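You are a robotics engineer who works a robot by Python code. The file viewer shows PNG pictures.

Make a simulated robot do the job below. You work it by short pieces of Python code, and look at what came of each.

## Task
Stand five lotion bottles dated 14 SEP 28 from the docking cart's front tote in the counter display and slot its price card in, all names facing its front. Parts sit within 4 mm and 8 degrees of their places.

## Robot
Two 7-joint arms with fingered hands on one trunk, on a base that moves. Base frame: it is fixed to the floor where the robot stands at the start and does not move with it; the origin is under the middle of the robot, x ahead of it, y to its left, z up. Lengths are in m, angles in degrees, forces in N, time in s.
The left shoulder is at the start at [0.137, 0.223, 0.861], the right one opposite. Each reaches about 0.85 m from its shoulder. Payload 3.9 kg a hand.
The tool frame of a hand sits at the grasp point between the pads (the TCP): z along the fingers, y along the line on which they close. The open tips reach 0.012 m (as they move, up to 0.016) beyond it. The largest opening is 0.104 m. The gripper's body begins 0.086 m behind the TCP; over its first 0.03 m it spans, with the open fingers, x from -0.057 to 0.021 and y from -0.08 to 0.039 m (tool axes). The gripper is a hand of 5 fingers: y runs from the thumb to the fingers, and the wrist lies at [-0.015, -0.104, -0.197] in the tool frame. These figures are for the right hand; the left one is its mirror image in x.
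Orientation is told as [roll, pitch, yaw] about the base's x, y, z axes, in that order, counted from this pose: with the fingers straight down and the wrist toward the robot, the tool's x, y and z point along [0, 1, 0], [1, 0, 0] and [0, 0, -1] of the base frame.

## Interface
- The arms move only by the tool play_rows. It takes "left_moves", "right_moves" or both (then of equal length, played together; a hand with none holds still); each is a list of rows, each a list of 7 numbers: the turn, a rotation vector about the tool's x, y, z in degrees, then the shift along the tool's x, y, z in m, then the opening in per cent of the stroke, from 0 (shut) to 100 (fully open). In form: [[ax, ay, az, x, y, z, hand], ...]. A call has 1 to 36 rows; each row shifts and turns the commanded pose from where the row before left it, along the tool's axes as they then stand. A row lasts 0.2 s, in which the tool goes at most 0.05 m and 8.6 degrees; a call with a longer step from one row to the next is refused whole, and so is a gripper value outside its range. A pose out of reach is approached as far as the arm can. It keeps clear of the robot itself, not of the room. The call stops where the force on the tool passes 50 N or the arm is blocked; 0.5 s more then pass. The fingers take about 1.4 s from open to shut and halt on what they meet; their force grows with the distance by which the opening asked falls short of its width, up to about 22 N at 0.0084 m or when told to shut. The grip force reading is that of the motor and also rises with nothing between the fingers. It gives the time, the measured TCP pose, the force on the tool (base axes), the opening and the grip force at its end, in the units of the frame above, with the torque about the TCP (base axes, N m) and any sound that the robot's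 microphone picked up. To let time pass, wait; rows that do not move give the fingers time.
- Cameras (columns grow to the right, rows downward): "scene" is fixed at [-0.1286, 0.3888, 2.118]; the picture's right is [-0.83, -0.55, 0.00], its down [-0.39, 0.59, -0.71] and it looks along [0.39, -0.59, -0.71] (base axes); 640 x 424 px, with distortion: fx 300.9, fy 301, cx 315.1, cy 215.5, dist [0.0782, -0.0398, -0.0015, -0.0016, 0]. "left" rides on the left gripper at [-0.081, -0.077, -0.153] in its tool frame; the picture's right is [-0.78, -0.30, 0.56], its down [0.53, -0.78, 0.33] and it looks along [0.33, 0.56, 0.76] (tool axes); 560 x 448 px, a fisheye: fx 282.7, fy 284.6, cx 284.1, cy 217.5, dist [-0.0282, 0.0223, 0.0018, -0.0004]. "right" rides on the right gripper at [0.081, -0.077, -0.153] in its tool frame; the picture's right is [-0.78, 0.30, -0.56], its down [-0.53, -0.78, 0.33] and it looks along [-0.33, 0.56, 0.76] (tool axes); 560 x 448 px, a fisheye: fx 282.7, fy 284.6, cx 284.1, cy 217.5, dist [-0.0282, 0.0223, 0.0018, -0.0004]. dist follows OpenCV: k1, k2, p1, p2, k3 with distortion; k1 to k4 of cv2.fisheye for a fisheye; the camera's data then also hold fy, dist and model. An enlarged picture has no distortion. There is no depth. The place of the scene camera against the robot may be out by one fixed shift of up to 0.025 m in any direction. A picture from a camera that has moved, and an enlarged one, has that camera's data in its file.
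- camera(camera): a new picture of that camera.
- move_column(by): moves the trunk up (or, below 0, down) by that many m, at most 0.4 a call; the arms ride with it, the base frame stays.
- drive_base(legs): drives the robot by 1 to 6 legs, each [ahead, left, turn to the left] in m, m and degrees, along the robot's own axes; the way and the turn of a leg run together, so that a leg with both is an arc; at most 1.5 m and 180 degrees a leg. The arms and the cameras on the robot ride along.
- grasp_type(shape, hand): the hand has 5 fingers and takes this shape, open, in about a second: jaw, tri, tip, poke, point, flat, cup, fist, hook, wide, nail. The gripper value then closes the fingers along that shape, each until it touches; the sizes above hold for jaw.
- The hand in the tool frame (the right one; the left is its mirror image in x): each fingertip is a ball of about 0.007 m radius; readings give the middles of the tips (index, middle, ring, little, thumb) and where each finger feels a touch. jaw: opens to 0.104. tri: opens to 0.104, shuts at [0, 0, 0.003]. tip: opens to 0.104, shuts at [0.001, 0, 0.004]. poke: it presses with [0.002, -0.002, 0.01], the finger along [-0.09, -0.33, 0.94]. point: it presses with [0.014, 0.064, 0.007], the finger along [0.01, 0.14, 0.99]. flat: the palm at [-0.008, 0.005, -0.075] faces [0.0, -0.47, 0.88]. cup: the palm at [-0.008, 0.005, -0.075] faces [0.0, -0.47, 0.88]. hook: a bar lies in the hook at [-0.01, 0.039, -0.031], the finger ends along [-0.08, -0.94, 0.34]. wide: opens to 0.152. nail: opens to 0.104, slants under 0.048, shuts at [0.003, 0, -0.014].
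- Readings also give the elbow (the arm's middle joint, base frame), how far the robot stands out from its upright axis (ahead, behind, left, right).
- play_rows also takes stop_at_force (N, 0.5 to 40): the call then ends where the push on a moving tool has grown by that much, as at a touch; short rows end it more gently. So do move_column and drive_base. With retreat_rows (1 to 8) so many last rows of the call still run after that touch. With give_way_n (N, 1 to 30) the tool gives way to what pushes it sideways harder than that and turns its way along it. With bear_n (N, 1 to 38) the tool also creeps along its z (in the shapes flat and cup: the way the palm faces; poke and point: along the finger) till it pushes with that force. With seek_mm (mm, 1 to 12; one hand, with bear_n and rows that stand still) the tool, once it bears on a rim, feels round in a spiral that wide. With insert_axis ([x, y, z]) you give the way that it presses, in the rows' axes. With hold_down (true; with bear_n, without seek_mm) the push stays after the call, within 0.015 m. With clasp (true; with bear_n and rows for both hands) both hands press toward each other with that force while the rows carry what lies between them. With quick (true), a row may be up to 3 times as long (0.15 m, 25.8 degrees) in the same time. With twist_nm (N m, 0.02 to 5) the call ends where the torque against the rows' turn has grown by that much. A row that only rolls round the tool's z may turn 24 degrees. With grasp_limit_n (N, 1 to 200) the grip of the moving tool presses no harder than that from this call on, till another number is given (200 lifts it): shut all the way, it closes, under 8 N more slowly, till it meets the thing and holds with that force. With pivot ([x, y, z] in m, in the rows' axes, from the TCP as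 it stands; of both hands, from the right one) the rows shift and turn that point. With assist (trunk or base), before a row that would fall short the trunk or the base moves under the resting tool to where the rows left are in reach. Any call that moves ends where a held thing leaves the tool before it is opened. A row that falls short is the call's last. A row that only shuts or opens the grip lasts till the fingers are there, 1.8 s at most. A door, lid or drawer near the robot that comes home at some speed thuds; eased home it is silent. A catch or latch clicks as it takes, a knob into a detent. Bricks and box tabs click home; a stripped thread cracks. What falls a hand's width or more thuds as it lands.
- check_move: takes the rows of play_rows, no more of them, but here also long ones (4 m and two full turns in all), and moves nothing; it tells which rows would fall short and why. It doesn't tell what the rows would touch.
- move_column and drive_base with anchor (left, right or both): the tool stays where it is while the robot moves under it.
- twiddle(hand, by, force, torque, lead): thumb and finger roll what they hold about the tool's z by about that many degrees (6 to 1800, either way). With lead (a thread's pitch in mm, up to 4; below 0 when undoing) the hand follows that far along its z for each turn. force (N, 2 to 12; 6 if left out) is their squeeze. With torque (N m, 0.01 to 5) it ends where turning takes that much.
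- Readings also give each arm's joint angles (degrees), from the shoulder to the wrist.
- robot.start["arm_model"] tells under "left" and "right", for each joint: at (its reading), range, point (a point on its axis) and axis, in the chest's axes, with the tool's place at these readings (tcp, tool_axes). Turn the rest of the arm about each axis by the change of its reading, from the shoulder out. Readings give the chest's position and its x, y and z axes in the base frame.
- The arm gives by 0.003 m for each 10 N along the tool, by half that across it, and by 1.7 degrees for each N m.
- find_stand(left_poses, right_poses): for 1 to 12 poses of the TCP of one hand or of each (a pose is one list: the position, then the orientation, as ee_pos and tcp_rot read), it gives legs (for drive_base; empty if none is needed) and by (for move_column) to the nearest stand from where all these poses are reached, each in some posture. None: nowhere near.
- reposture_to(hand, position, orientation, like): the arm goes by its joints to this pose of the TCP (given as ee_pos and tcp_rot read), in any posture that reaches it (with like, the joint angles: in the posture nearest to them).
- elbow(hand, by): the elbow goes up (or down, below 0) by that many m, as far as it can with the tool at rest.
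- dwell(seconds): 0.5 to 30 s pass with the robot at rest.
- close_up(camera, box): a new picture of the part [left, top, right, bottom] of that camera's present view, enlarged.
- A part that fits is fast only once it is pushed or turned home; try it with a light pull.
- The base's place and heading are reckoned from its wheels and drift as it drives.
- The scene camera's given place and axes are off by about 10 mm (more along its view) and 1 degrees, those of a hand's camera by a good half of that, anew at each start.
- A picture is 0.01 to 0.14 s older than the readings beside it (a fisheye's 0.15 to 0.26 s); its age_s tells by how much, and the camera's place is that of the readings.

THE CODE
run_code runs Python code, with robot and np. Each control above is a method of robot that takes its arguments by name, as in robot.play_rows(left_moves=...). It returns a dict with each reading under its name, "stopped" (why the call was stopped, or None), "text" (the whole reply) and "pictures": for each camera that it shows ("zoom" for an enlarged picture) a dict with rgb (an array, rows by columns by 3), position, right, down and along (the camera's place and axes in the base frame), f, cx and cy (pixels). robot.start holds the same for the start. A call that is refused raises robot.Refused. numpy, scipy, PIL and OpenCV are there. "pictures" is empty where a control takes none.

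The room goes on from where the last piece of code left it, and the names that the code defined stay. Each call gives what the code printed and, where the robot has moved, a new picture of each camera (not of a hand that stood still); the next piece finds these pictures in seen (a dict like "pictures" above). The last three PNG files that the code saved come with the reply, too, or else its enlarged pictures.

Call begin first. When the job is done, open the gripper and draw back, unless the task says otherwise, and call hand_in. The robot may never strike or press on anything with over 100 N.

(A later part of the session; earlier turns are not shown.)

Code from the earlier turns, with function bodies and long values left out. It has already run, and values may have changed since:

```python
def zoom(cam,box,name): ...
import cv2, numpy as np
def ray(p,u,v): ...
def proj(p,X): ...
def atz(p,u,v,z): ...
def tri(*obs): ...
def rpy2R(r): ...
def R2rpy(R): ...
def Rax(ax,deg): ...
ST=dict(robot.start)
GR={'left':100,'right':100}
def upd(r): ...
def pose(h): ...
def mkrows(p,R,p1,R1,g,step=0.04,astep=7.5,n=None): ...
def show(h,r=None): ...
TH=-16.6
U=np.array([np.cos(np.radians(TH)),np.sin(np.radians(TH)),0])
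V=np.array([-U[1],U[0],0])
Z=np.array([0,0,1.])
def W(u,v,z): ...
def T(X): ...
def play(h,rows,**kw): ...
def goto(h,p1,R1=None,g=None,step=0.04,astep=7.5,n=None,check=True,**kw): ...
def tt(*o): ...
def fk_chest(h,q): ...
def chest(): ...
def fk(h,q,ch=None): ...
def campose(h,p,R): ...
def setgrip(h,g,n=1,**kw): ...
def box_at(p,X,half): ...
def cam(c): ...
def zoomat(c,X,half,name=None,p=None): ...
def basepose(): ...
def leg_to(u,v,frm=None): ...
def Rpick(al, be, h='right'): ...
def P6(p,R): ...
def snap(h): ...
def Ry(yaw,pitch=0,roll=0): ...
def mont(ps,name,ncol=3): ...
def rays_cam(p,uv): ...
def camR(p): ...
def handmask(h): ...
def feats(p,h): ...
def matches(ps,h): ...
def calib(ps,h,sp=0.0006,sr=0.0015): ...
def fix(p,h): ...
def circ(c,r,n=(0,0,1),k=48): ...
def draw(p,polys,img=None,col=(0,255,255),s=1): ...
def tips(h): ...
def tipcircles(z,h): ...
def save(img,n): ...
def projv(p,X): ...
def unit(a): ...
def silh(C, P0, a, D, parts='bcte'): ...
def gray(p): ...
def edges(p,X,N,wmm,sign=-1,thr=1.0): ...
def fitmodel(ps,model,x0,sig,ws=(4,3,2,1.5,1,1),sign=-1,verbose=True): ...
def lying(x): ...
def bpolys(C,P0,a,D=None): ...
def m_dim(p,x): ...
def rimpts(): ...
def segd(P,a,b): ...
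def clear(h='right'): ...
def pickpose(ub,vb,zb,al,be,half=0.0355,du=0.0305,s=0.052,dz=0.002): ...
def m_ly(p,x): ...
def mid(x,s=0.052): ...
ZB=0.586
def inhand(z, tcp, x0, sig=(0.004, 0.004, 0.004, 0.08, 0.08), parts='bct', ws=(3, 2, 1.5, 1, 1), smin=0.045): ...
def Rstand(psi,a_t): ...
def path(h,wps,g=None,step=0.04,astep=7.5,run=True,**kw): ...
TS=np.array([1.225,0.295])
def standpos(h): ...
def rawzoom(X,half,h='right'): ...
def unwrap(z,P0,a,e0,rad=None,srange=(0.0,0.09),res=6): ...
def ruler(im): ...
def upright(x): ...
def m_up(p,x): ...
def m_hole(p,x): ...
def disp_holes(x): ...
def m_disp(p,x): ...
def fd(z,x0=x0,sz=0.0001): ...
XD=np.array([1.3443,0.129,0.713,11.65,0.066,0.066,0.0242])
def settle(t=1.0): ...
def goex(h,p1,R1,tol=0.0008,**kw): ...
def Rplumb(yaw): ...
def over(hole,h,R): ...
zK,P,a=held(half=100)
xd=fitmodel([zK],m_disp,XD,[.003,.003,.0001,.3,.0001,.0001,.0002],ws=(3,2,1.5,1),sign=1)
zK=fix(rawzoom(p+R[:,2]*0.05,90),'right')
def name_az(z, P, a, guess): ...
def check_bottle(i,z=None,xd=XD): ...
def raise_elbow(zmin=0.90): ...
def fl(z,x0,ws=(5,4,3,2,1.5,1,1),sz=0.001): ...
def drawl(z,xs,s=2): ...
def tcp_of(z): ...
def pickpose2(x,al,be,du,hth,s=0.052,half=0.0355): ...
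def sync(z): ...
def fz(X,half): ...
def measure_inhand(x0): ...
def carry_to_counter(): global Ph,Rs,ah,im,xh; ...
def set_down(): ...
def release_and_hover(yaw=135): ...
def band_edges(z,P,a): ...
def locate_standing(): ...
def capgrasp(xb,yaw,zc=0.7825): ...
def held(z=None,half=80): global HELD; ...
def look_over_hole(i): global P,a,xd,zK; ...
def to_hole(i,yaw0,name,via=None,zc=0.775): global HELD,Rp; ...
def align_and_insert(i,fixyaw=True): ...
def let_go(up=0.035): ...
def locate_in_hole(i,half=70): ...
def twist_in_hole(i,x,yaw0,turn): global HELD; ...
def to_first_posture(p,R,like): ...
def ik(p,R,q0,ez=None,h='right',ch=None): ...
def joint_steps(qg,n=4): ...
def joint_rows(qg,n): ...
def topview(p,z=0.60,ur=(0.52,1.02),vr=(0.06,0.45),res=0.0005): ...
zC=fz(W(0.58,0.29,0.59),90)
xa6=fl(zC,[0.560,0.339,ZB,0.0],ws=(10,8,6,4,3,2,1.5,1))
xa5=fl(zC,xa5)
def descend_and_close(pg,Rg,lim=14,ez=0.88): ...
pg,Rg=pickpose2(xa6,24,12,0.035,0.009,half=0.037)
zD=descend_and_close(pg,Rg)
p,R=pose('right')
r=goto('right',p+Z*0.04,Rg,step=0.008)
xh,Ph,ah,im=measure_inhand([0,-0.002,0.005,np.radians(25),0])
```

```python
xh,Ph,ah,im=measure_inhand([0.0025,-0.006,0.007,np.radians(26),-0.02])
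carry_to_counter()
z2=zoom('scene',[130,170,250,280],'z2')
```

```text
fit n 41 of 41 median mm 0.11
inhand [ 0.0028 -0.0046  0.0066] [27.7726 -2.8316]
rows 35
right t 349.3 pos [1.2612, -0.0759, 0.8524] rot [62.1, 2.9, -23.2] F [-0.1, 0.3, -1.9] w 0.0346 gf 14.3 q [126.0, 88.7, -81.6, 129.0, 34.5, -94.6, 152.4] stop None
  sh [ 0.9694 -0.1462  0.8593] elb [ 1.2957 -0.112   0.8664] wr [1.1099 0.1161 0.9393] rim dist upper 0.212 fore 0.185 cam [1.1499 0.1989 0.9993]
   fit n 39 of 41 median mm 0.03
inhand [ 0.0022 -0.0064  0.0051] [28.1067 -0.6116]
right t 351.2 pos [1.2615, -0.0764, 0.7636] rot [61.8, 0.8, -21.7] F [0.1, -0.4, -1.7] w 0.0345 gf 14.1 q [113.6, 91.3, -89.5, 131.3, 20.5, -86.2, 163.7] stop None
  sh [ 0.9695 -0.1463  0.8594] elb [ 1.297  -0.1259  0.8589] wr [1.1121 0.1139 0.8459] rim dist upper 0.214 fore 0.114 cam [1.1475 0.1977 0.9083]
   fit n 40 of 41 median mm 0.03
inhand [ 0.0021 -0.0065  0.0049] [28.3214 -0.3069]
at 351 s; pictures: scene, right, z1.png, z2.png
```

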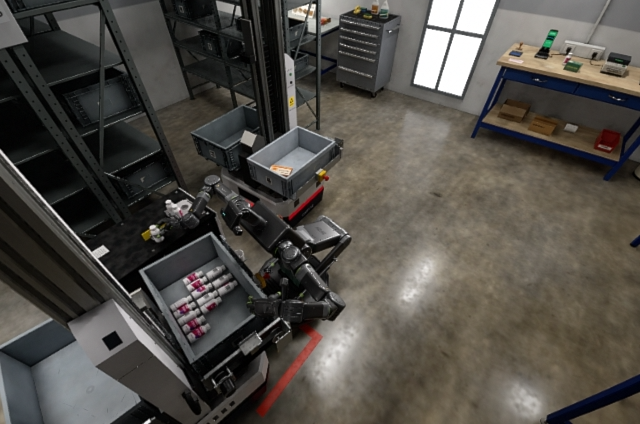

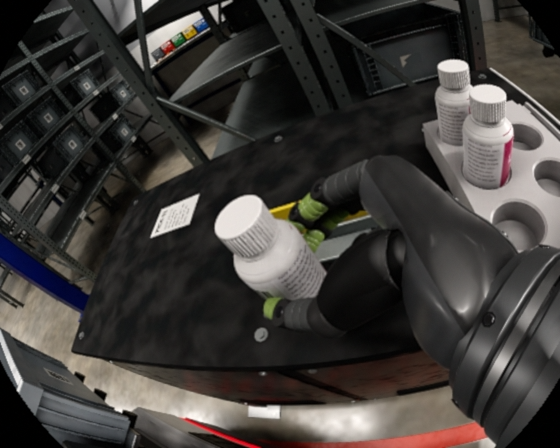

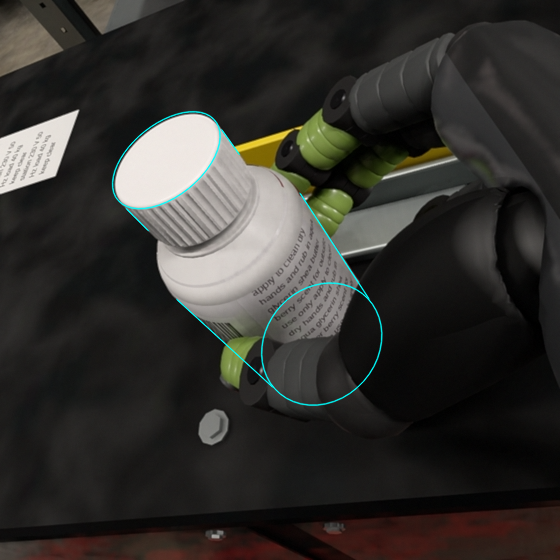

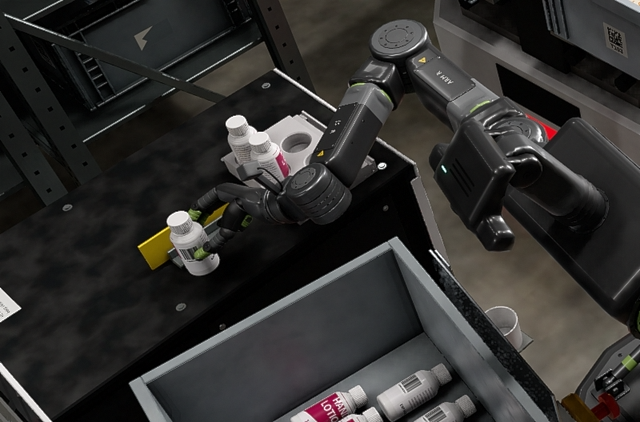

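```python
set_down()
b=T(pose('right')[0]+pose('right')[1]@Ph); assert b[2]<0.682
def release_and_back():
    r=setgrip('right',68); print(r.get('right_touch'))
    p,R=pose('right')
    goto('right',p-R[:,2]*0.035+Z*0.025,R,step=0.015)
    goto('right',p-R[:,2]*0.03+Z*0.135,R,step=0.03); show('right')
release_and_back()
QTOP=np.array([132,76,-64,80,102,-95,-25.]); print(T(fk('right',QTOP)[0]),R2rpy(fk('right',QTOP)[1])-[0,0,TH])
rows=joint_rows(QTOP,28); print(len(rows),robot.check_move(right_moves=rows[:36])['text'][:200])
```

```text
STOPPED stopped in row 8 (right hand): the force on the tool changed by as much as was asked; the commanded pose now lies on the row's line, as far along as the tool got
right t 355.0 pos [1.2615, -0.0735, 0.7299] rot [61.9, 0.1, -22.0] F [-0.6, 0.5, 0.3] w 0.0341 gf 13.4 q [108.9, 89.8, -92.2, 130.2, 15.0, -85.2, 169.0] stop None
base [1.2242 0.296  0.6774] [-0.004  -0.0035  1.    ] [[0.0087, 0.0159, 0.0035], [-0.0078, 0.0147, 0.0054], None, None, [-0.0001, -0.0288, 0.0042]]
  sh [ 0.9693 -0.1464  0.8594] elb [ 1.2962 -0.1178  0.8558] wr [1.1097 0.1171 0.8118] rim dist upper 0.212 fore 0.096 cam [1.1444 0.2008 0.8736]
None
right t 359.0 pos [1.2541, -0.0989, 0.8791] rot [61.8, 0.2, -22.0] F [0.3, 0.2, 0.3] w 0.0721 gf 0.0 q [121.5, 91.6, -71.0, 132.0, 37.4, -96.4, 146.3] stop None
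[1.2157 0.2703 0.8921] [ -3.3309  -1.077  125.2132]
[1.2157 0.2592 0.8398] [1.2361 0.2703 0.8921]
28 every row is in reach
right fingertips at the last pose, as now bent (base frame): [[1.219, -0.048, 0.884], [1.236, -0.043, 0.886], [1.264, -0.086, 0.946], [1.275, -0.084, 0.953], [1.255, -0.127, 0.88
at 359 s; pictures: scene, right
```

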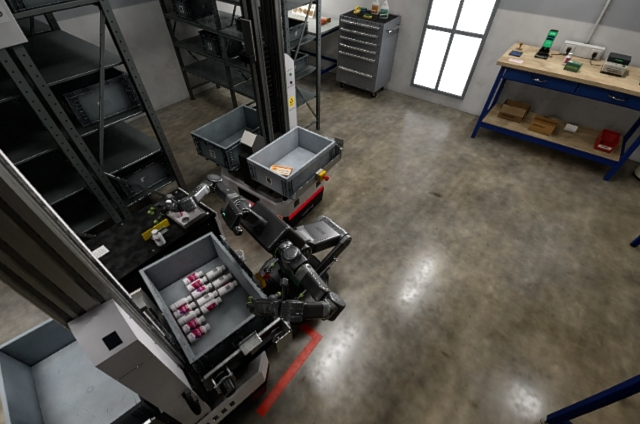

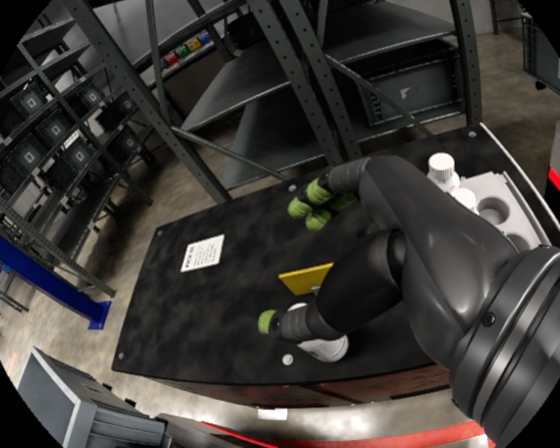

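```python
def to_topdown(yaw=135):
    p,R=pose('right'); goto('right',p+Z*(0.93-p[2]),R,g=48)
    rows=joint_rows(QTOP,28); c=robot.check_move(right_moves=rows[:36]); assert 'every row' in c['text'],c['text']
    play('right',rows); show('right')
    goto('right',W(TS[0],TS[1],0.835),Ry(yaw)); settle(); show('right'); clear()
to_topdown(); xb=locate_standing()
```

```text
[1.2152 0.2584 0.8682] [1.231  0.2704 0.9234]
right t 366.1 pos [1.2433, -0.0857, 0.8909] rot [-3.2, -1.3, 108.9] F [-0.4, 0.0, -0.6] w 0.0501 gf 0.0 q [128.2, 75.8, -60.0, 80.2, 101.4, -95.2, -25.1] stop None
right t 368.7 pos [1.2552, -0.0664, 0.8349] rot [0.2, 0.3, 118.1] F [0.2, 0.1, 0.4] w 0.0501 gf 0.0 q [122.5, 73.6, -63.8, 71.8, 107.1, -93.2, -39.2] stop None
  sh [ 0.9686 -0.1474  0.8636] elb [ 1.2751 -0.0318  0.8834] wr [1.3065 0.2291 1.0344] rim dist upper 0.195 fore 0.289 cam [1.2183 0.1842 0.9886]
   fit n 41 of 41 median mm 0.05
[1.2246 0.2972 0.6792 0.0018 0.0001] [('left', np.float64(-60.25), np.float64(22.25))]
at 369 s; pictures: scene, right, z1.png, z2.png
```

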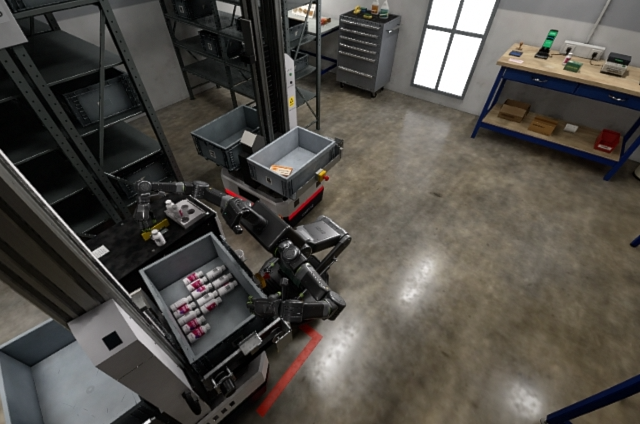

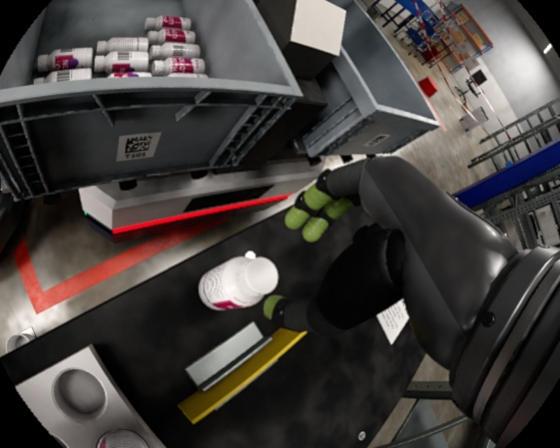

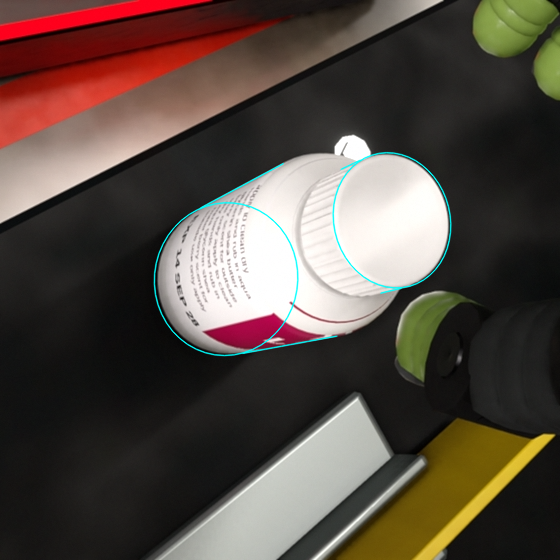

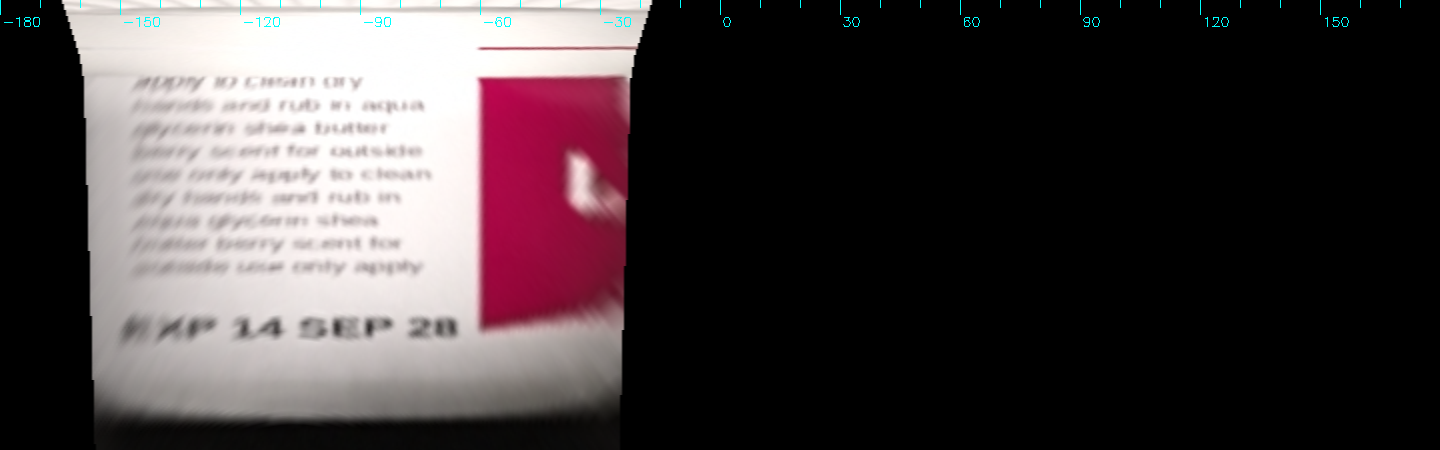

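```python
capgrasp(xb,135)
to_hole(4,135,22.25,via=(1.27,0.10),zc=0.812)
```

```text
right t 371.7 pos [1.2599, -0.0644, 0.7819] rot [-0.3, 0.2, 118.6] F [0.2, -0.6, -0.3] w 0.0501 gf 0.2 q [114.7, 76.7, -64.5, 75.3, 109.0, -85.6, -42.6] stop None
[1.2258 0.2982 0.7819]
right t 373.8 pos [1.2599, -0.0644, 0.7818] rot [-0.3, 0.2, 118.6] F [-0.1, 0.6, -0.6] w 0.0228 gf 11.6 q [114.7, 76.7, -64.5, 75.3, 109.1, -85.6, -42.6] stop None
[[0.0087, 0.0192, 0.0033], [-0.0092, 0.0161, 0.0036], [-0.025, -0.0071, -0.0621], [-0.0368, -0.0073, -0.0682], [0.0011, -0.0201, 0.0028]] [[0.0084, 0.015, 0.004], [-0.0067, 0.0118, 0.0034], None, None, [0.0021, -0.0132, 0.0026]]
right t 376.5 pos [1.259, -0.0654, 0.8333] rot [-0.1, -0.3, 118.6] F [0.8, 0.3, -1.3] w 0.0227 gf 12.1 q [120.5, 73.2, -61.3, 71.0, 106.5, -93.4, -40.4] stop None
   fit n 48 of 50 median mm 0.06
held: cap rel tool [ 0.0017 -0.0003  0.0028] base [1.2255 0.2963 0.7308] tilt deg [-0.757  -1.1982] [('left', np.float64(-62.25), np.float64(20.25))]
rows 22
right t 386.7 pos [1.3519, -0.3294, 0.8312] rot [1.5, -0.1, 17.7] F [0.9, 0.0, -1.2] w 0.0224 gf 11.5 q [115.7, 115.5, -57.1, 106.7, 73.3, -93.2, 43.7] stop None
  sh [ 0.9688 -0.1494  0.8601] elb [ 1.2746 -0.2678  0.8737] wr [ 1.3141 -0.0102  1.0284] rim dist upper 0.220 fore 0.376 cam [1.2825 0.0906 0.9861]
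   fit n 43 of 50 median mm 0.13
held: cap rel tool [ 0.0018 -0.001   0.0024] base [1.3921 0.0712 0.7281] tilt deg [-1.5545 -0.2737] [('left', np.float64(-162.25), np.float64(-79.75))]
   fit n 69 of 140 median mm 0.22
[ 1.3437  0.127   0.713  12.4872  0.0659  0.0661  0.0242] base-hole [0.0021 0.0016 0.0151]
at 387 s; pictures: scene, right, z1.png, z2.png
```

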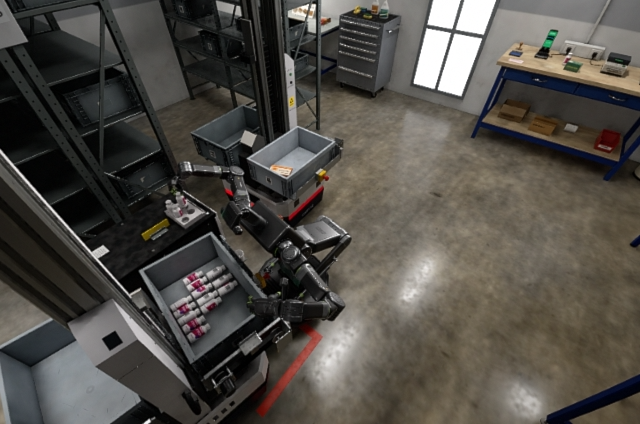

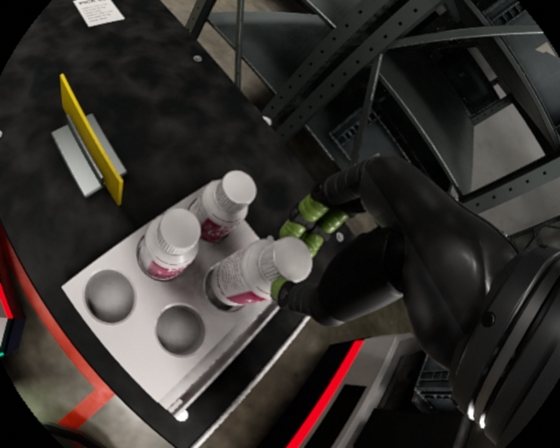

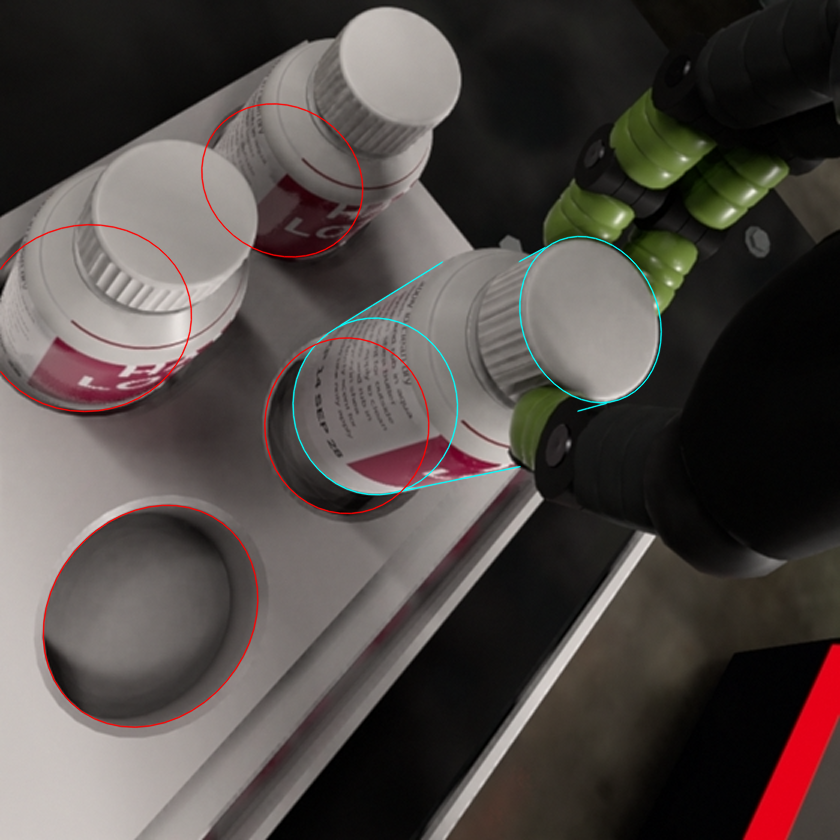

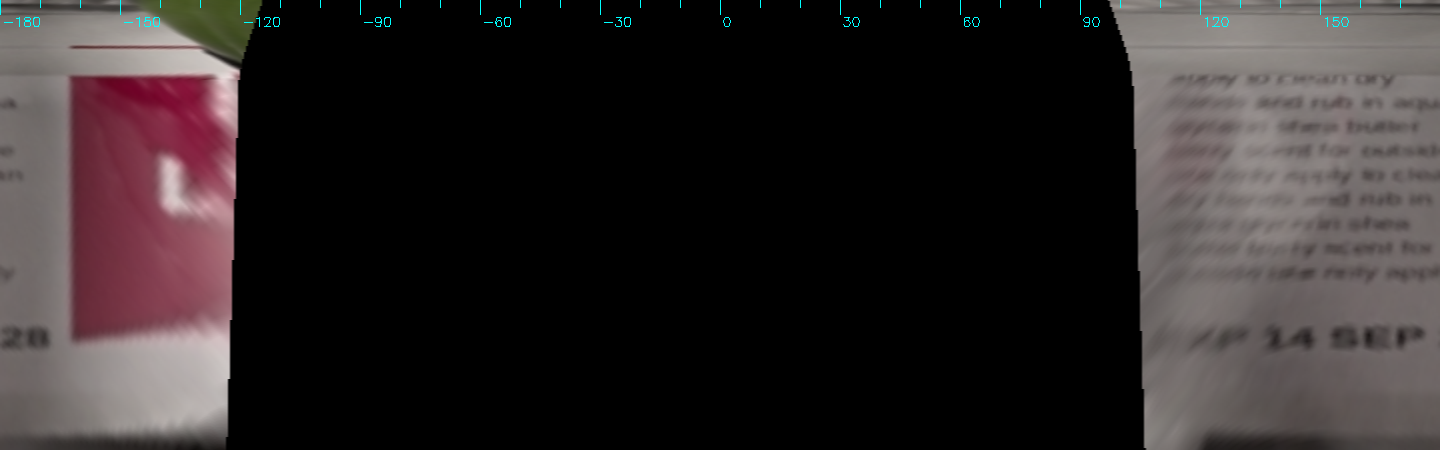

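```python
FILLED=[2,1]
def fit_open(z,i):
    t=np.linspace(0,2*np.pi,48,endpoint=False); N0=np.outer(np.cos(t),U)+np.outer(np.sin(t),V)
    c=disp_holes(XD)[i]; w=z['position']-c; w[2]=0; near=N0@unit(w)>0.25
    def m(p,x):
        H=disp_holes(x); X=[];N=[]
        for j in range(5):
            if j in FILLED: continue
            n=N0[near] if j==i else N0
            X.append(H[j]+x[6]*n); N.append(n)
        return np.vstack(X),np.vstack(N)
    return fitmodel([z],m,XD,[.003,.003,.00005,.05,.00005,.00005,.0001],ws=(3,2,1.5,1),sign=1)
def look_over_hole(i):
    global xd,zK,P,a
    zK,P,a=held(half=110)
    xd=fit_open(zK,i); print(xd, 'base-hole',T(P-disp_holes(xd)[i]))
    save(draw(zK,[circ(c,xd[6]) for c in disp_holes(xd)],draw(zK,bpolys(zK['position'],P,a),s=1.5),col=(255,0,0),s=1.5),'z1'); save(ruler(unwrap(zK,P,a,U)),'z2')
look_over_hole(4)
ok=align_and_insert(4); print(ok)
```

```text
fit n 45 of 50 median mm 0.13
held: cap rel tool [ 0.0021 -0.0014  0.002 ] base [1.392  0.0712 0.7285] tilt deg [-1.7397 -0.2673] [('left', np.float64(-162.75), np.float64(-80.25))]
   fit n 72 of 117 median mm 0.04
[ 1.3449  0.1268  0.713  11.6535  0.066   0.066   0.0241] base-hole [0.0015 0.0024 0.0155]
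   fit n 44 of 50 median mm 0.11
held: cap rel tool [ 0.0019 -0.0008  0.0019] base [1.3903 0.0696 0.7225] tilt deg [0.7526 0.3732] [('left', np.float64(-161.25), np.float64(-78.75))]
   fit n 75 of 116 median mm 0.05
[ 1.3444  0.1273  0.713  11.6699  0.066   0.066   0.0241] base-hole [0.0002 0.0003 0.0095]
STOPPED stopped in row 12 (right hand): the force on the tool changed by as much as was asked; the commanded pose now lies on the row's line, as far along as the tool got
right t 392.6 pos [1.3528, -0.332, 0.7912] rot [2.2, 1.4, 19.7] F [-0.2, -0.3, -0.2] w 0.0234 gf 11.6 q [116.1, 119.1, -64.9, 108.0, 75.1, -85.4, 42.8] stop None
base [1.3904 0.0687 0.6883]
True
at 393 s; pictures: scene, right, z1.png, z2.png, z3.png
```

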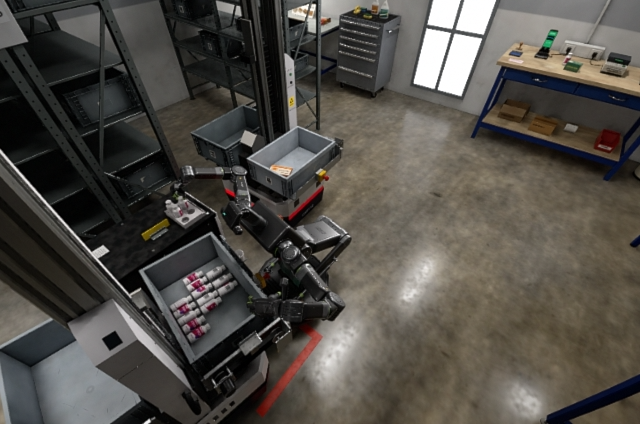

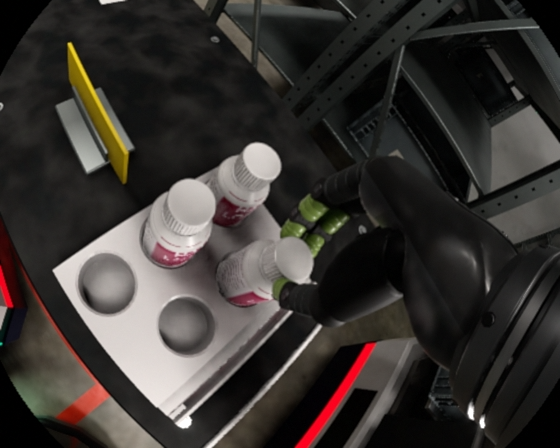

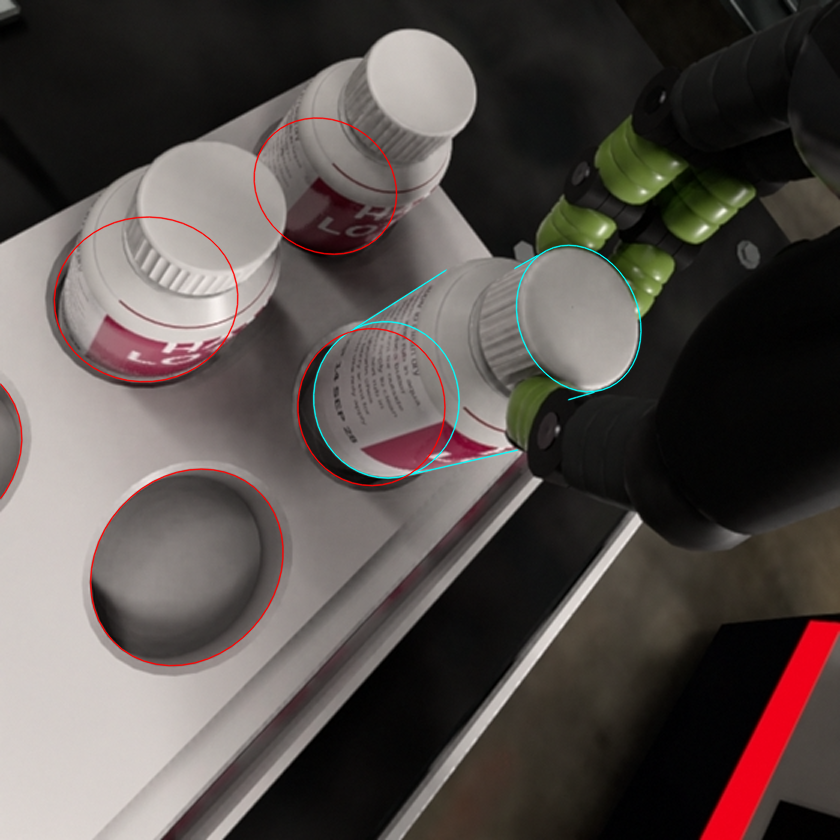

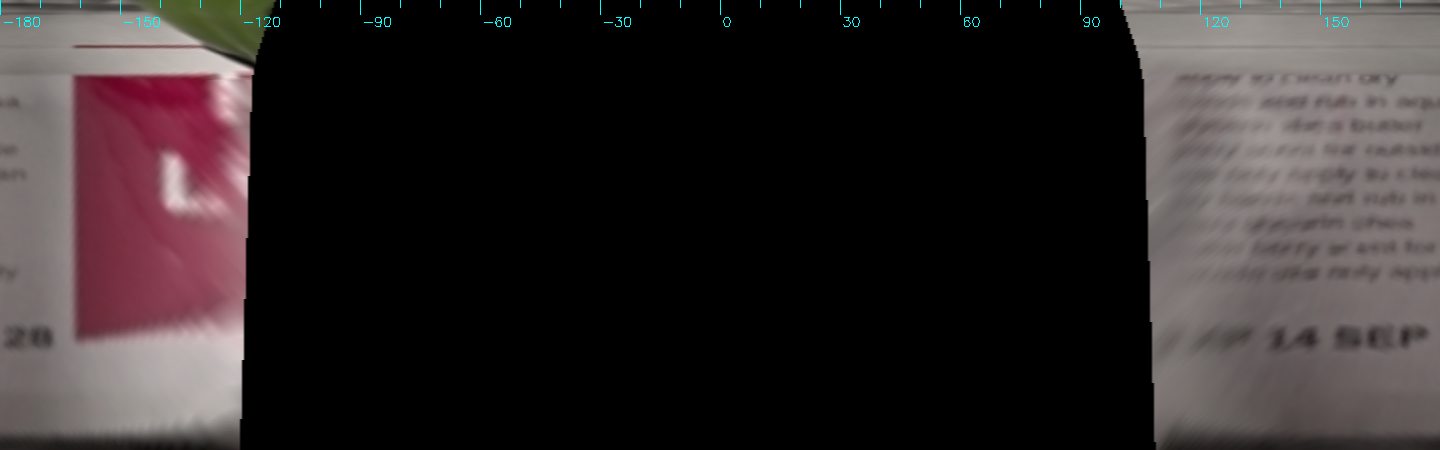

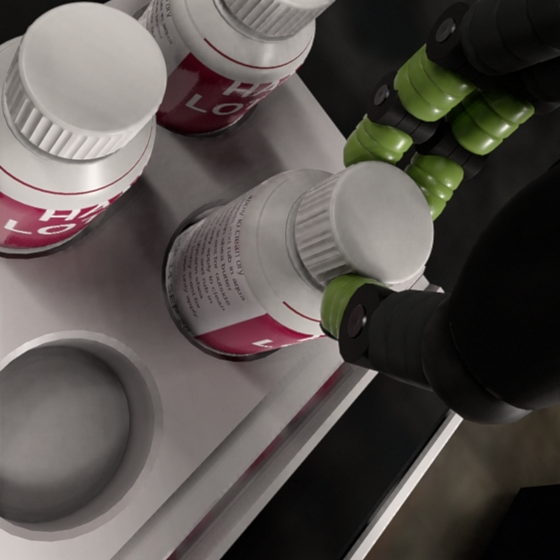

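```python
let_go(0.06); FILLED=[2,1,4]
path('right',[(W(1.25,0.12,0.92),Ry(80,-10)),(W(1.0,0.26,0.90),Ry(140,0,10))],g=55); show('right'); clear()
r=upd(robot.move_column(by=0.1,anchor='both')); show('right'); clear(); print(r['trunk travel left (down, up)'])
goto('right',W(0.86,0.22,0.80),Rpick(-5,15)); settle(); show('right'); clear()
zC=fz(W(0.84,0.15,0.59),110); wide=fix(snap('right'),'right')
xc1=fl(zC,[0.908,0.190,ZB,-0.01]); xc2=fl(zC,[0.828,0.190,ZB,-0.01]); xc3=fl(zC,[0.763,0.191,ZB,-0.02]); print(xc1,xc2,xc3)
save(drawl(zC,[xc1,xc2,xc3],1.5),'z1')
```

```text
touch None
rows 16
right t 399.5 pos [1.0312, -0.0369, 0.9013] rot [9.7, -0.1, 123.1] F [0.0, -0.5, -0.4] w 0.0559 gf 0.0 q [118.4, 57.3, -46.2, 93.3, 108.5, -98.6, -0.4] stop None
  sh [ 0.9679 -0.1489  0.8617] elb [1.2311 0.0461 0.8806] wr [1.1107 0.2231 1.0952] rim dist upper 0.162 fore 0.234 cam [1.0227 0.168  1.0656]
right t 401.7 pos [1.0331, -0.0372, 0.8995] rot [10.0, 0.1, 123.2] F [0.2, 0.2, 1.0] w 0.0559 gf 0.0 q [94.6, 59.7, -56.7, 92.7, 104.3, -81.2, -11.9] stop None
  sh [ 0.9699 -0.2038  0.99  ] elb [ 1.2399 -0.0184  0.97  ] wr [1.1111 0.2255 1.0955] rim dist upper 0.273 fore 0.292 cam [1.0249 0.1693 1.0644]
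[-0.124, 0.267]
right t 404.6 pos [0.8881, -0.0354, 0.8021] rot [4.7, 15.1, 163.1] F [-0.3, 0.8, 0.0] w 0.0559 gf 0.1 q [92.4, 36.5, -67.8, 94.5, 96.3, -88.8, -29.5] stop None
  sh [ 0.9686 -0.2055  0.9916] elb [1.1422 0.0687 0.9426] wr [0.9099 0.2472 1.0204] rim dist upper 0.199 fore 0.195 cam [0.8937 0.1514 0.9758]
   fit n 27 of 50 median mm 0.30
   fit n 50 of 50 median mm 0.26
   fit n 50 of 50 median mm 0.25
[0.9003 0.1923 0.5856 0.0318] [0.8179 0.1915 0.585  0.0317] [0.757  0.1915 0.5855 0.0079]
at 405 s; pictures: scene, right, z1.png
```

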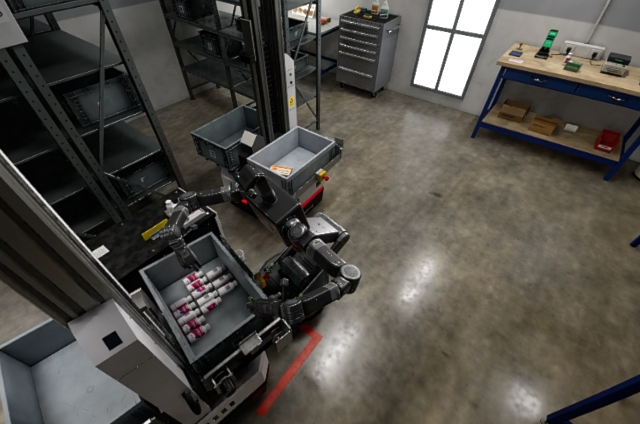

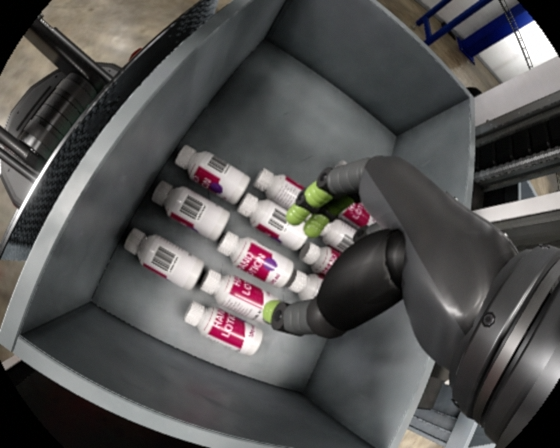

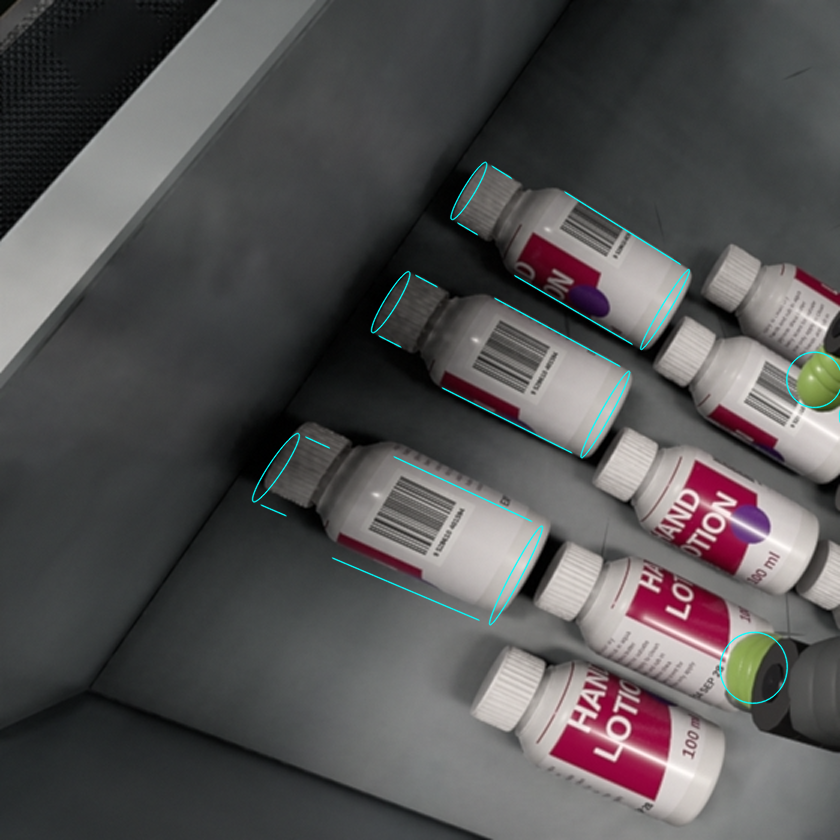

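```python
xc1=fl(zC,[0.893,0.192,ZB,0.02]); print(xc1,mid(xc1,0.04),mid(xc2,0.04),mid(xc3,0.04))
print('floor corner',T(atz(zC,60,461,0.563)),'front floor edge',T(atz(zC,378,0,0.563)),'right floor edge',T(atz(zC,325,559,0.563)))
print('rim inner',T(atz(zC,0,258,0.778)),T(atz(zC,220,0,0.778)),'outer',T(atz(zC,0,160,0.778)),T(atz(zC,146,0,0.778)))
print('rim corner inner',T(atz(wide,22,335,0.778)),'outer',T(atz(wide,1,339,0.778)),'right rim',T(atz(wide,240,428,0.778)),T(atz(wide,225,440,0.778)))
pg,Rg=pickpose2(xc1,-15,18,0.034,0.0135,s=0.04)
print('cam',T(campose('right',pg,Rg)),'wrist',T(pg+Rg@[-0.015,-0.104,-0.197]))
q=np.array(ST['right_joint angles'])
for ez in (0.88,0.92,0.96): print(ik(pg,Rg,q,ez))
z=robot.close_up(camera='scene',box=[185,215,245,275])['pictures']['zoom']; save(z['rgb'],'z2')
pl=snap('left'); z=zoomat('left',campose('right',*pose('right')),45,'z1')
```

```text
fit n 49 of 50 median mm 0.18
[0.8955 0.192  0.5847 0.0159] [0.8962 0.152  0.5847] [0.8191 0.1515 0.585 ] [0.7573 0.1515 0.5855]
floor corner [1.0073 0.0721 0.563 ] front floor edge [0.6272 0.0646 0.563 ] right floor edge [1.005  0.2381 0.563 ]
rim inner [0.9103 0.0697 0.778 ] [0.8058 0.069  0.778 ] outer [0.8866 0.0536 0.778 ] [0.8204 0.053  0.778 ]
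rim corner inner [1.0043 0.074  0.778 ] outer [1.0186 0.0587 0.778 ] right rim [0.9947 0.2513 0.778 ] [1.0096 0.2446 0.778 ]
cam [0.9172 0.1145 0.7743] wrist [0.9358 0.2189 0.7994]
(array([ 78.7292,  40.9516, -88.0888,  91.9437,  92.9236, -68.5644, -36.4506]), np.float64(4.3241771285618064e-05), array([1.1627, 0.0345, 0.88  ]))
(array([  89.4866,   40.1048, -103.6962,   91.9414,  101.403 ,  -59.7762,  -37.6793]), np.float64(7.474229064182938e-05), array([1.1588, 0.0522, 0.92  ]))
(array([  99.627 ,   37.001 , -118.9439,   91.9397,  111.4276,  -50.9737,  -40.8295]), np.float64(0.00013085502338290242), array([1.1453, 0.0692, 0.96  ]))
at 405 s; pictures: z2.png, z1.png
```

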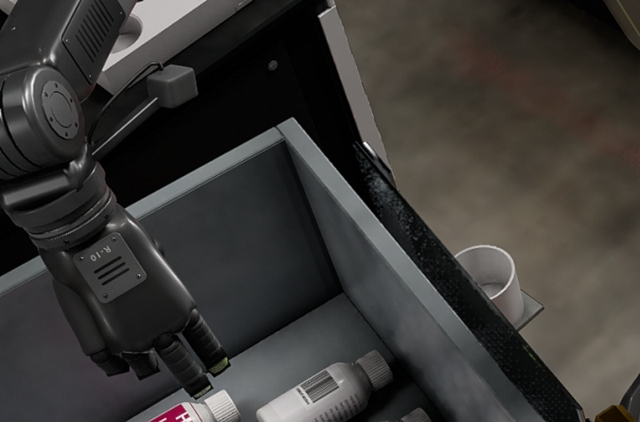

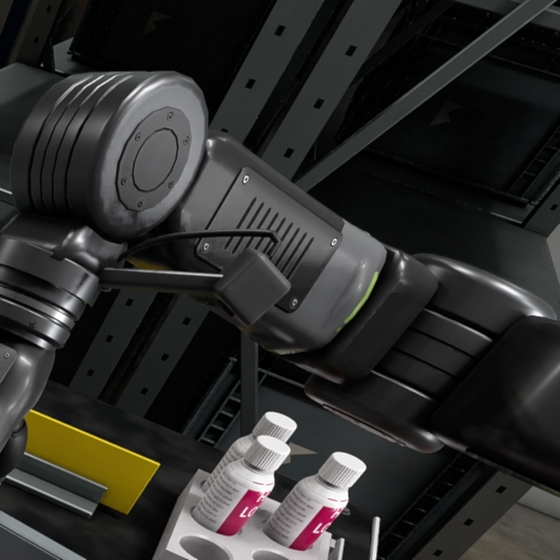

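```python
pg,Rg=pickpose2(xc1,-12,18,0.033,0.014,s=0.037)
print('cam',T(campose('right',pg,Rg)))
goto('right',pg+Z*0.11,Rg,stop_at_force=8); raise_elbow(0.98); clear()
goto('right',pg+Z*0.05,Rg); raise_elbow(0.98); settle(); clear(); show('right')
zC=fz(W(0.87,0.15,0.59),100)
xc1=fl(zC,xc1,ws=(3,2,1.5,1)); xc2=fl(zC,xc2,ws=(3,2,1.5,1)); print(xc1,xc2)
save(drawl(zC,[xc1,xc2],1.5),'z1')
z=robot.close_up(camera='scene',box=[170,205,260,285])['pictures']['zoom']; save(z['rgb'],'z2')
```

```text
cam [0.917  0.1086 0.7727]
  sh [ 0.9695 -0.205   0.9934] elb [1.1784 0.048  0.9827] wr [0.9319 0.2106 0.9145] rim dist upper 0.243 fore 0.150 cam [0.9152 0.1103 0.8814]
  sh [ 0.9689 -0.2044  0.9914] elb [1.1647 0.0588 0.9816] wr [0.9333 0.209  0.8561] rim dist upper 0.236 fore 0.101 cam [0.9163 0.1085 0.8233]
right t 414.2 pos [0.8998, -0.106, 0.6413] rot [12.0, 17.7, 164.6] F [-0.2, 0.0, 0.5] w 0.0559 gf 0.0 q [104.0, 41.2, -114.3, 99.9, 107.2, -55.3, -35.5] stop None
   fit n 46 of 50 median mm 0.22
   fit n 37 of 50 median mm 0.17
[0.8969 0.1919 0.5834 0.0241] [0.8193 0.1915 0.5843 0.0382]
at 414 s; pictures: scene, right, z1.png, z2.png
```

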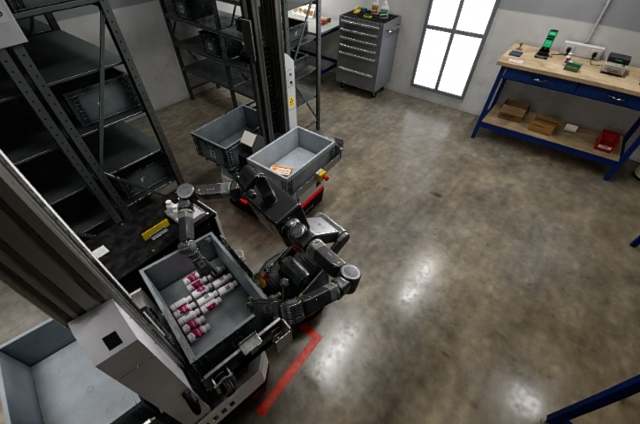

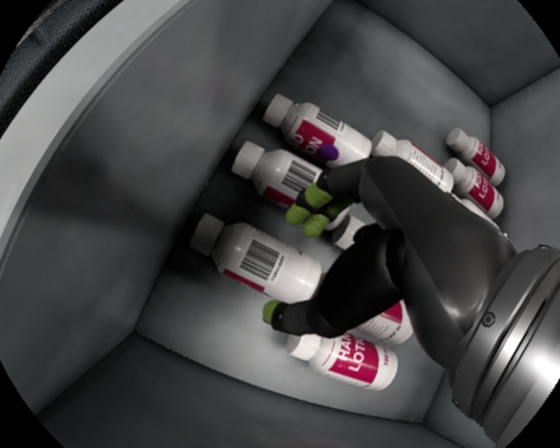

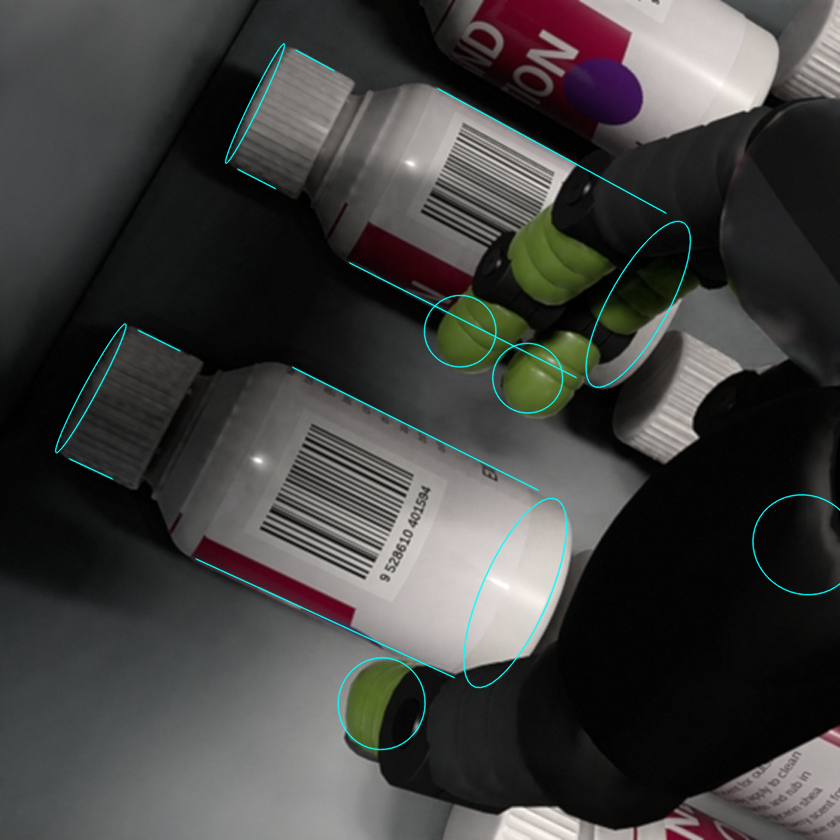

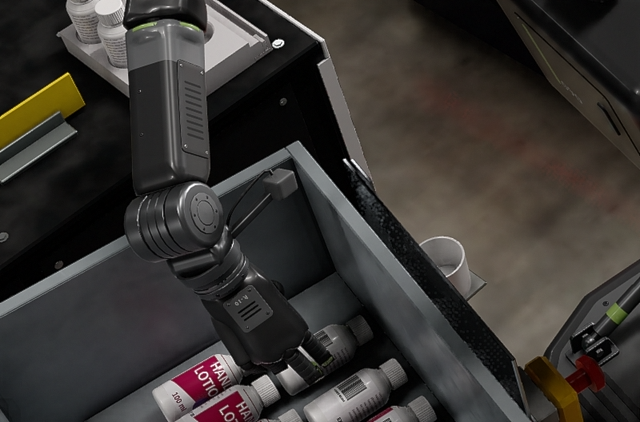

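```python
xc1[2]=0.585
pg,Rg=pickpose2(xc1,-12,18,0.033,0.014,s=0.037)
goto('right',pg+Z*0.022,Rg,stop_at_force=5); raise_elbow(0.98); settle(0.6); fz(pg,90); clear()
r=goto('right',pg,Rg,step=0.004,stop_at_force=2.5); settle(0.5); zD=fz(pg,110); show('right'); clear(); print([T(t) for t in tips('right')[[0,1,4]]],r.get('right_touch'))
if abs(pose('right')[0][2]-pg[2])<0.005:
    r=setgrip('right',0,n=2,grasp_limit_n=14); show('right'); print(ST['right_fingertips'],r.get('right_touch'))
    p,R=pose('right')
    r=goto('right',p+Z*0.05,Rg,step=0.008); settle(0.5); show('right'); print(r.get('right_touch'))
    xh,Ph,ah,im=measure_inhand([0.014,-0.004,0.009,np.radians(-12),0])
    mont([zD,im],'z1')
else: save(zD['rgb'],'z1')
```

```text
sh [ 0.9692 -0.2032  0.9905] elb [1.1549 0.0671 0.9791] wr [0.935  0.2117 0.8287] rim dist upper 0.229 fore 0.080 cam [0.918  0.1095 0.7963]
STOPPED stopped in row 6 (right hand): the force on the tool changed by as much as was asked; the commanded pose now lies on the row's line, as far along as the tool got
right t 419.3 pos [0.90537, -0.10708, 0.59469] rot [12.07, 17.72, 164.67] F [0.1, 0.1, -0.8] w 0.0568 gf 0.0 q [101.7, 38.8, -119.4, 95.8, 108.2, -49.4, -39.4] stop None
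  sh [ 0.9692 -0.2031  0.9905] elb [1.1545 0.0668 0.968 ] wr [0.9388 0.2112 0.8115] rim dist upper 0.221 fore 0.064 cam [0.9219 0.1093 0.7768]
[array([0.8658, 0.1453, 0.5822]), array([0.8658, 0.1626, 0.5783]), array([0.934 , 0.1562, 0.6022])] None
right t 421.5 pos [0.9047, -0.1069, 0.5963] rot [12.0, 17.7, 164.6] F [-0.3, -1.1, 0.0] w 0.0383 gf 13.7 q [101.7, 38.8, -119.4, 95.8, 108.2, -49.4, -39.4] stop None
[[0.0089, 0.0265, 0.0032], [-0.009, 0.0266, 0.0037], [-0.0256, -0.006, -0.0651], [-0.0372, -0.0049, -0.0701], [0.0001, -0.0289, 0.0025]] [[0.0081, 0.0214, 0.006], [-0.0087, 0.0216, 0.0042], None, None, [-0.0005, -0.0228, 0.004]]
right t 423.8 pos [0.906, -0.1081, 0.6469] rot [12.3, 18.2, 164.9] F [0.5, 0.7, -1.1] w 0.0379 gf 13.9 q [106.8, 41.2, -117.0, 100.4, 109.4, -54.8, -36.3] stop None
[[0.0081, 0.0205, 0.0059], [-0.0081, 0.022, 0.0035], None, None, [0.0001, -0.0239, 0.0039]]
   fit n 34 of 41 median mm 0.05
inhand [ 0.0114 -0.0011  0.0125] [-16.3251   1.1708]
at 424 s; pictures: scene, right, z1.png
```

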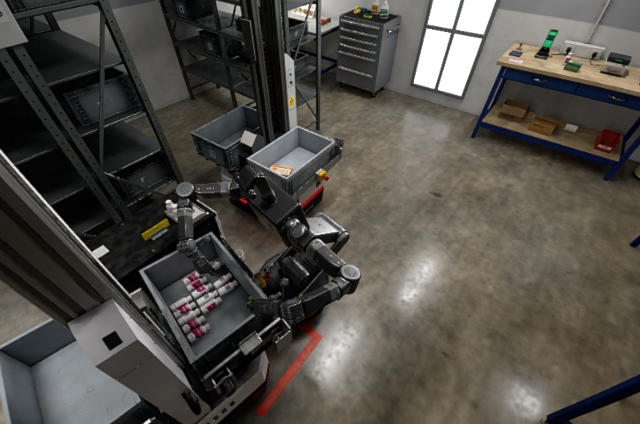

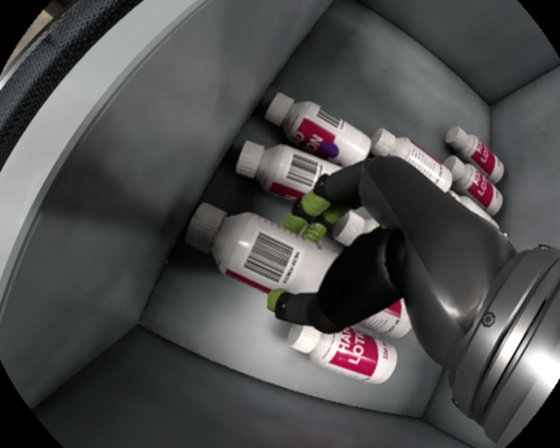

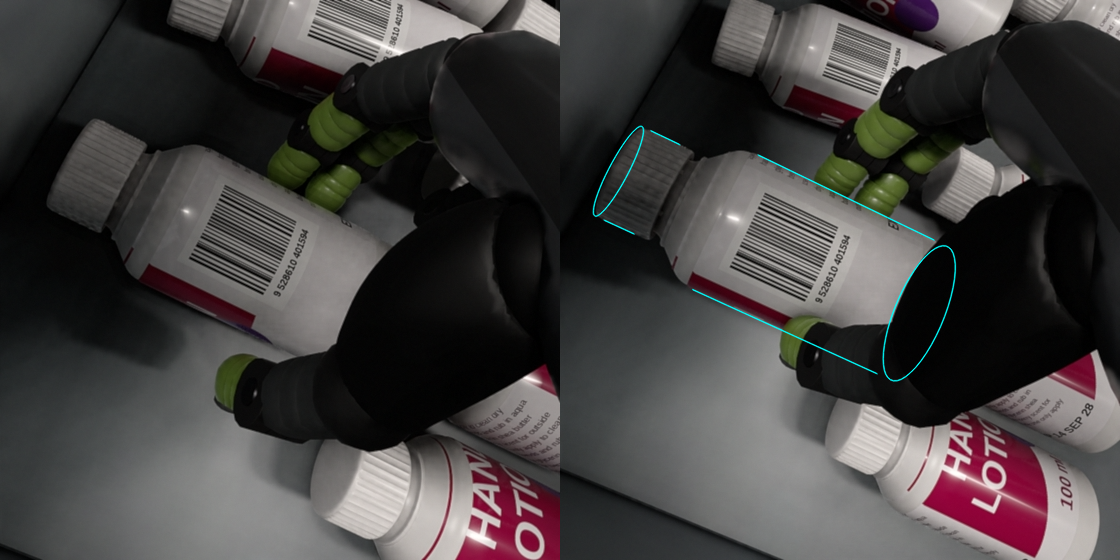

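```python
p,R=pose('right')
goto('right',p+Z*0.12+V*0.04,R,step=0.02); clear()
goto('right',W(0.72,0.24,0.87),Rpick(-5,-15),step=0.025,astep=5); settle(); show('right'); clear()
p,R=pose('right')
z=zoomat('left',p+R@(Ph+ah*0.035),28,'z1')
z=robot.close_up(camera='scene',box=box_at(cam('scene'),p,20))['pictures']['zoom']; save(z['rgb'],'z2')
```

```text
sh [ 0.9678 -0.2031  0.9882] elb [1.1614 0.0561 1.0432] wr [0.9362 0.2497 0.9826] rim dist upper 0.272 fore 0.215 cam [0.9192 0.1488 0.9503]
right t 429.1 pos [0.7589, 0.0245, 0.8685] rot [4.9, -15.4, 163.1] F [0.2, -0.5, -0.9] w 0.0376 gf 13.9 q [112.0, 31.6, -93.7, 87.3, 134.6, -51.4, -45.5] stop None
  sh [ 0.9685 -0.2045  0.9906] elb [1.1162 0.0862 1.0272] wr [0.8737 0.268  1.0318] rim dist upper 0.250 fore 0.251 cam [0.8365 0.172  1.0017]
at 429 s; pictures: scene, right, z1.png, z2.png
```

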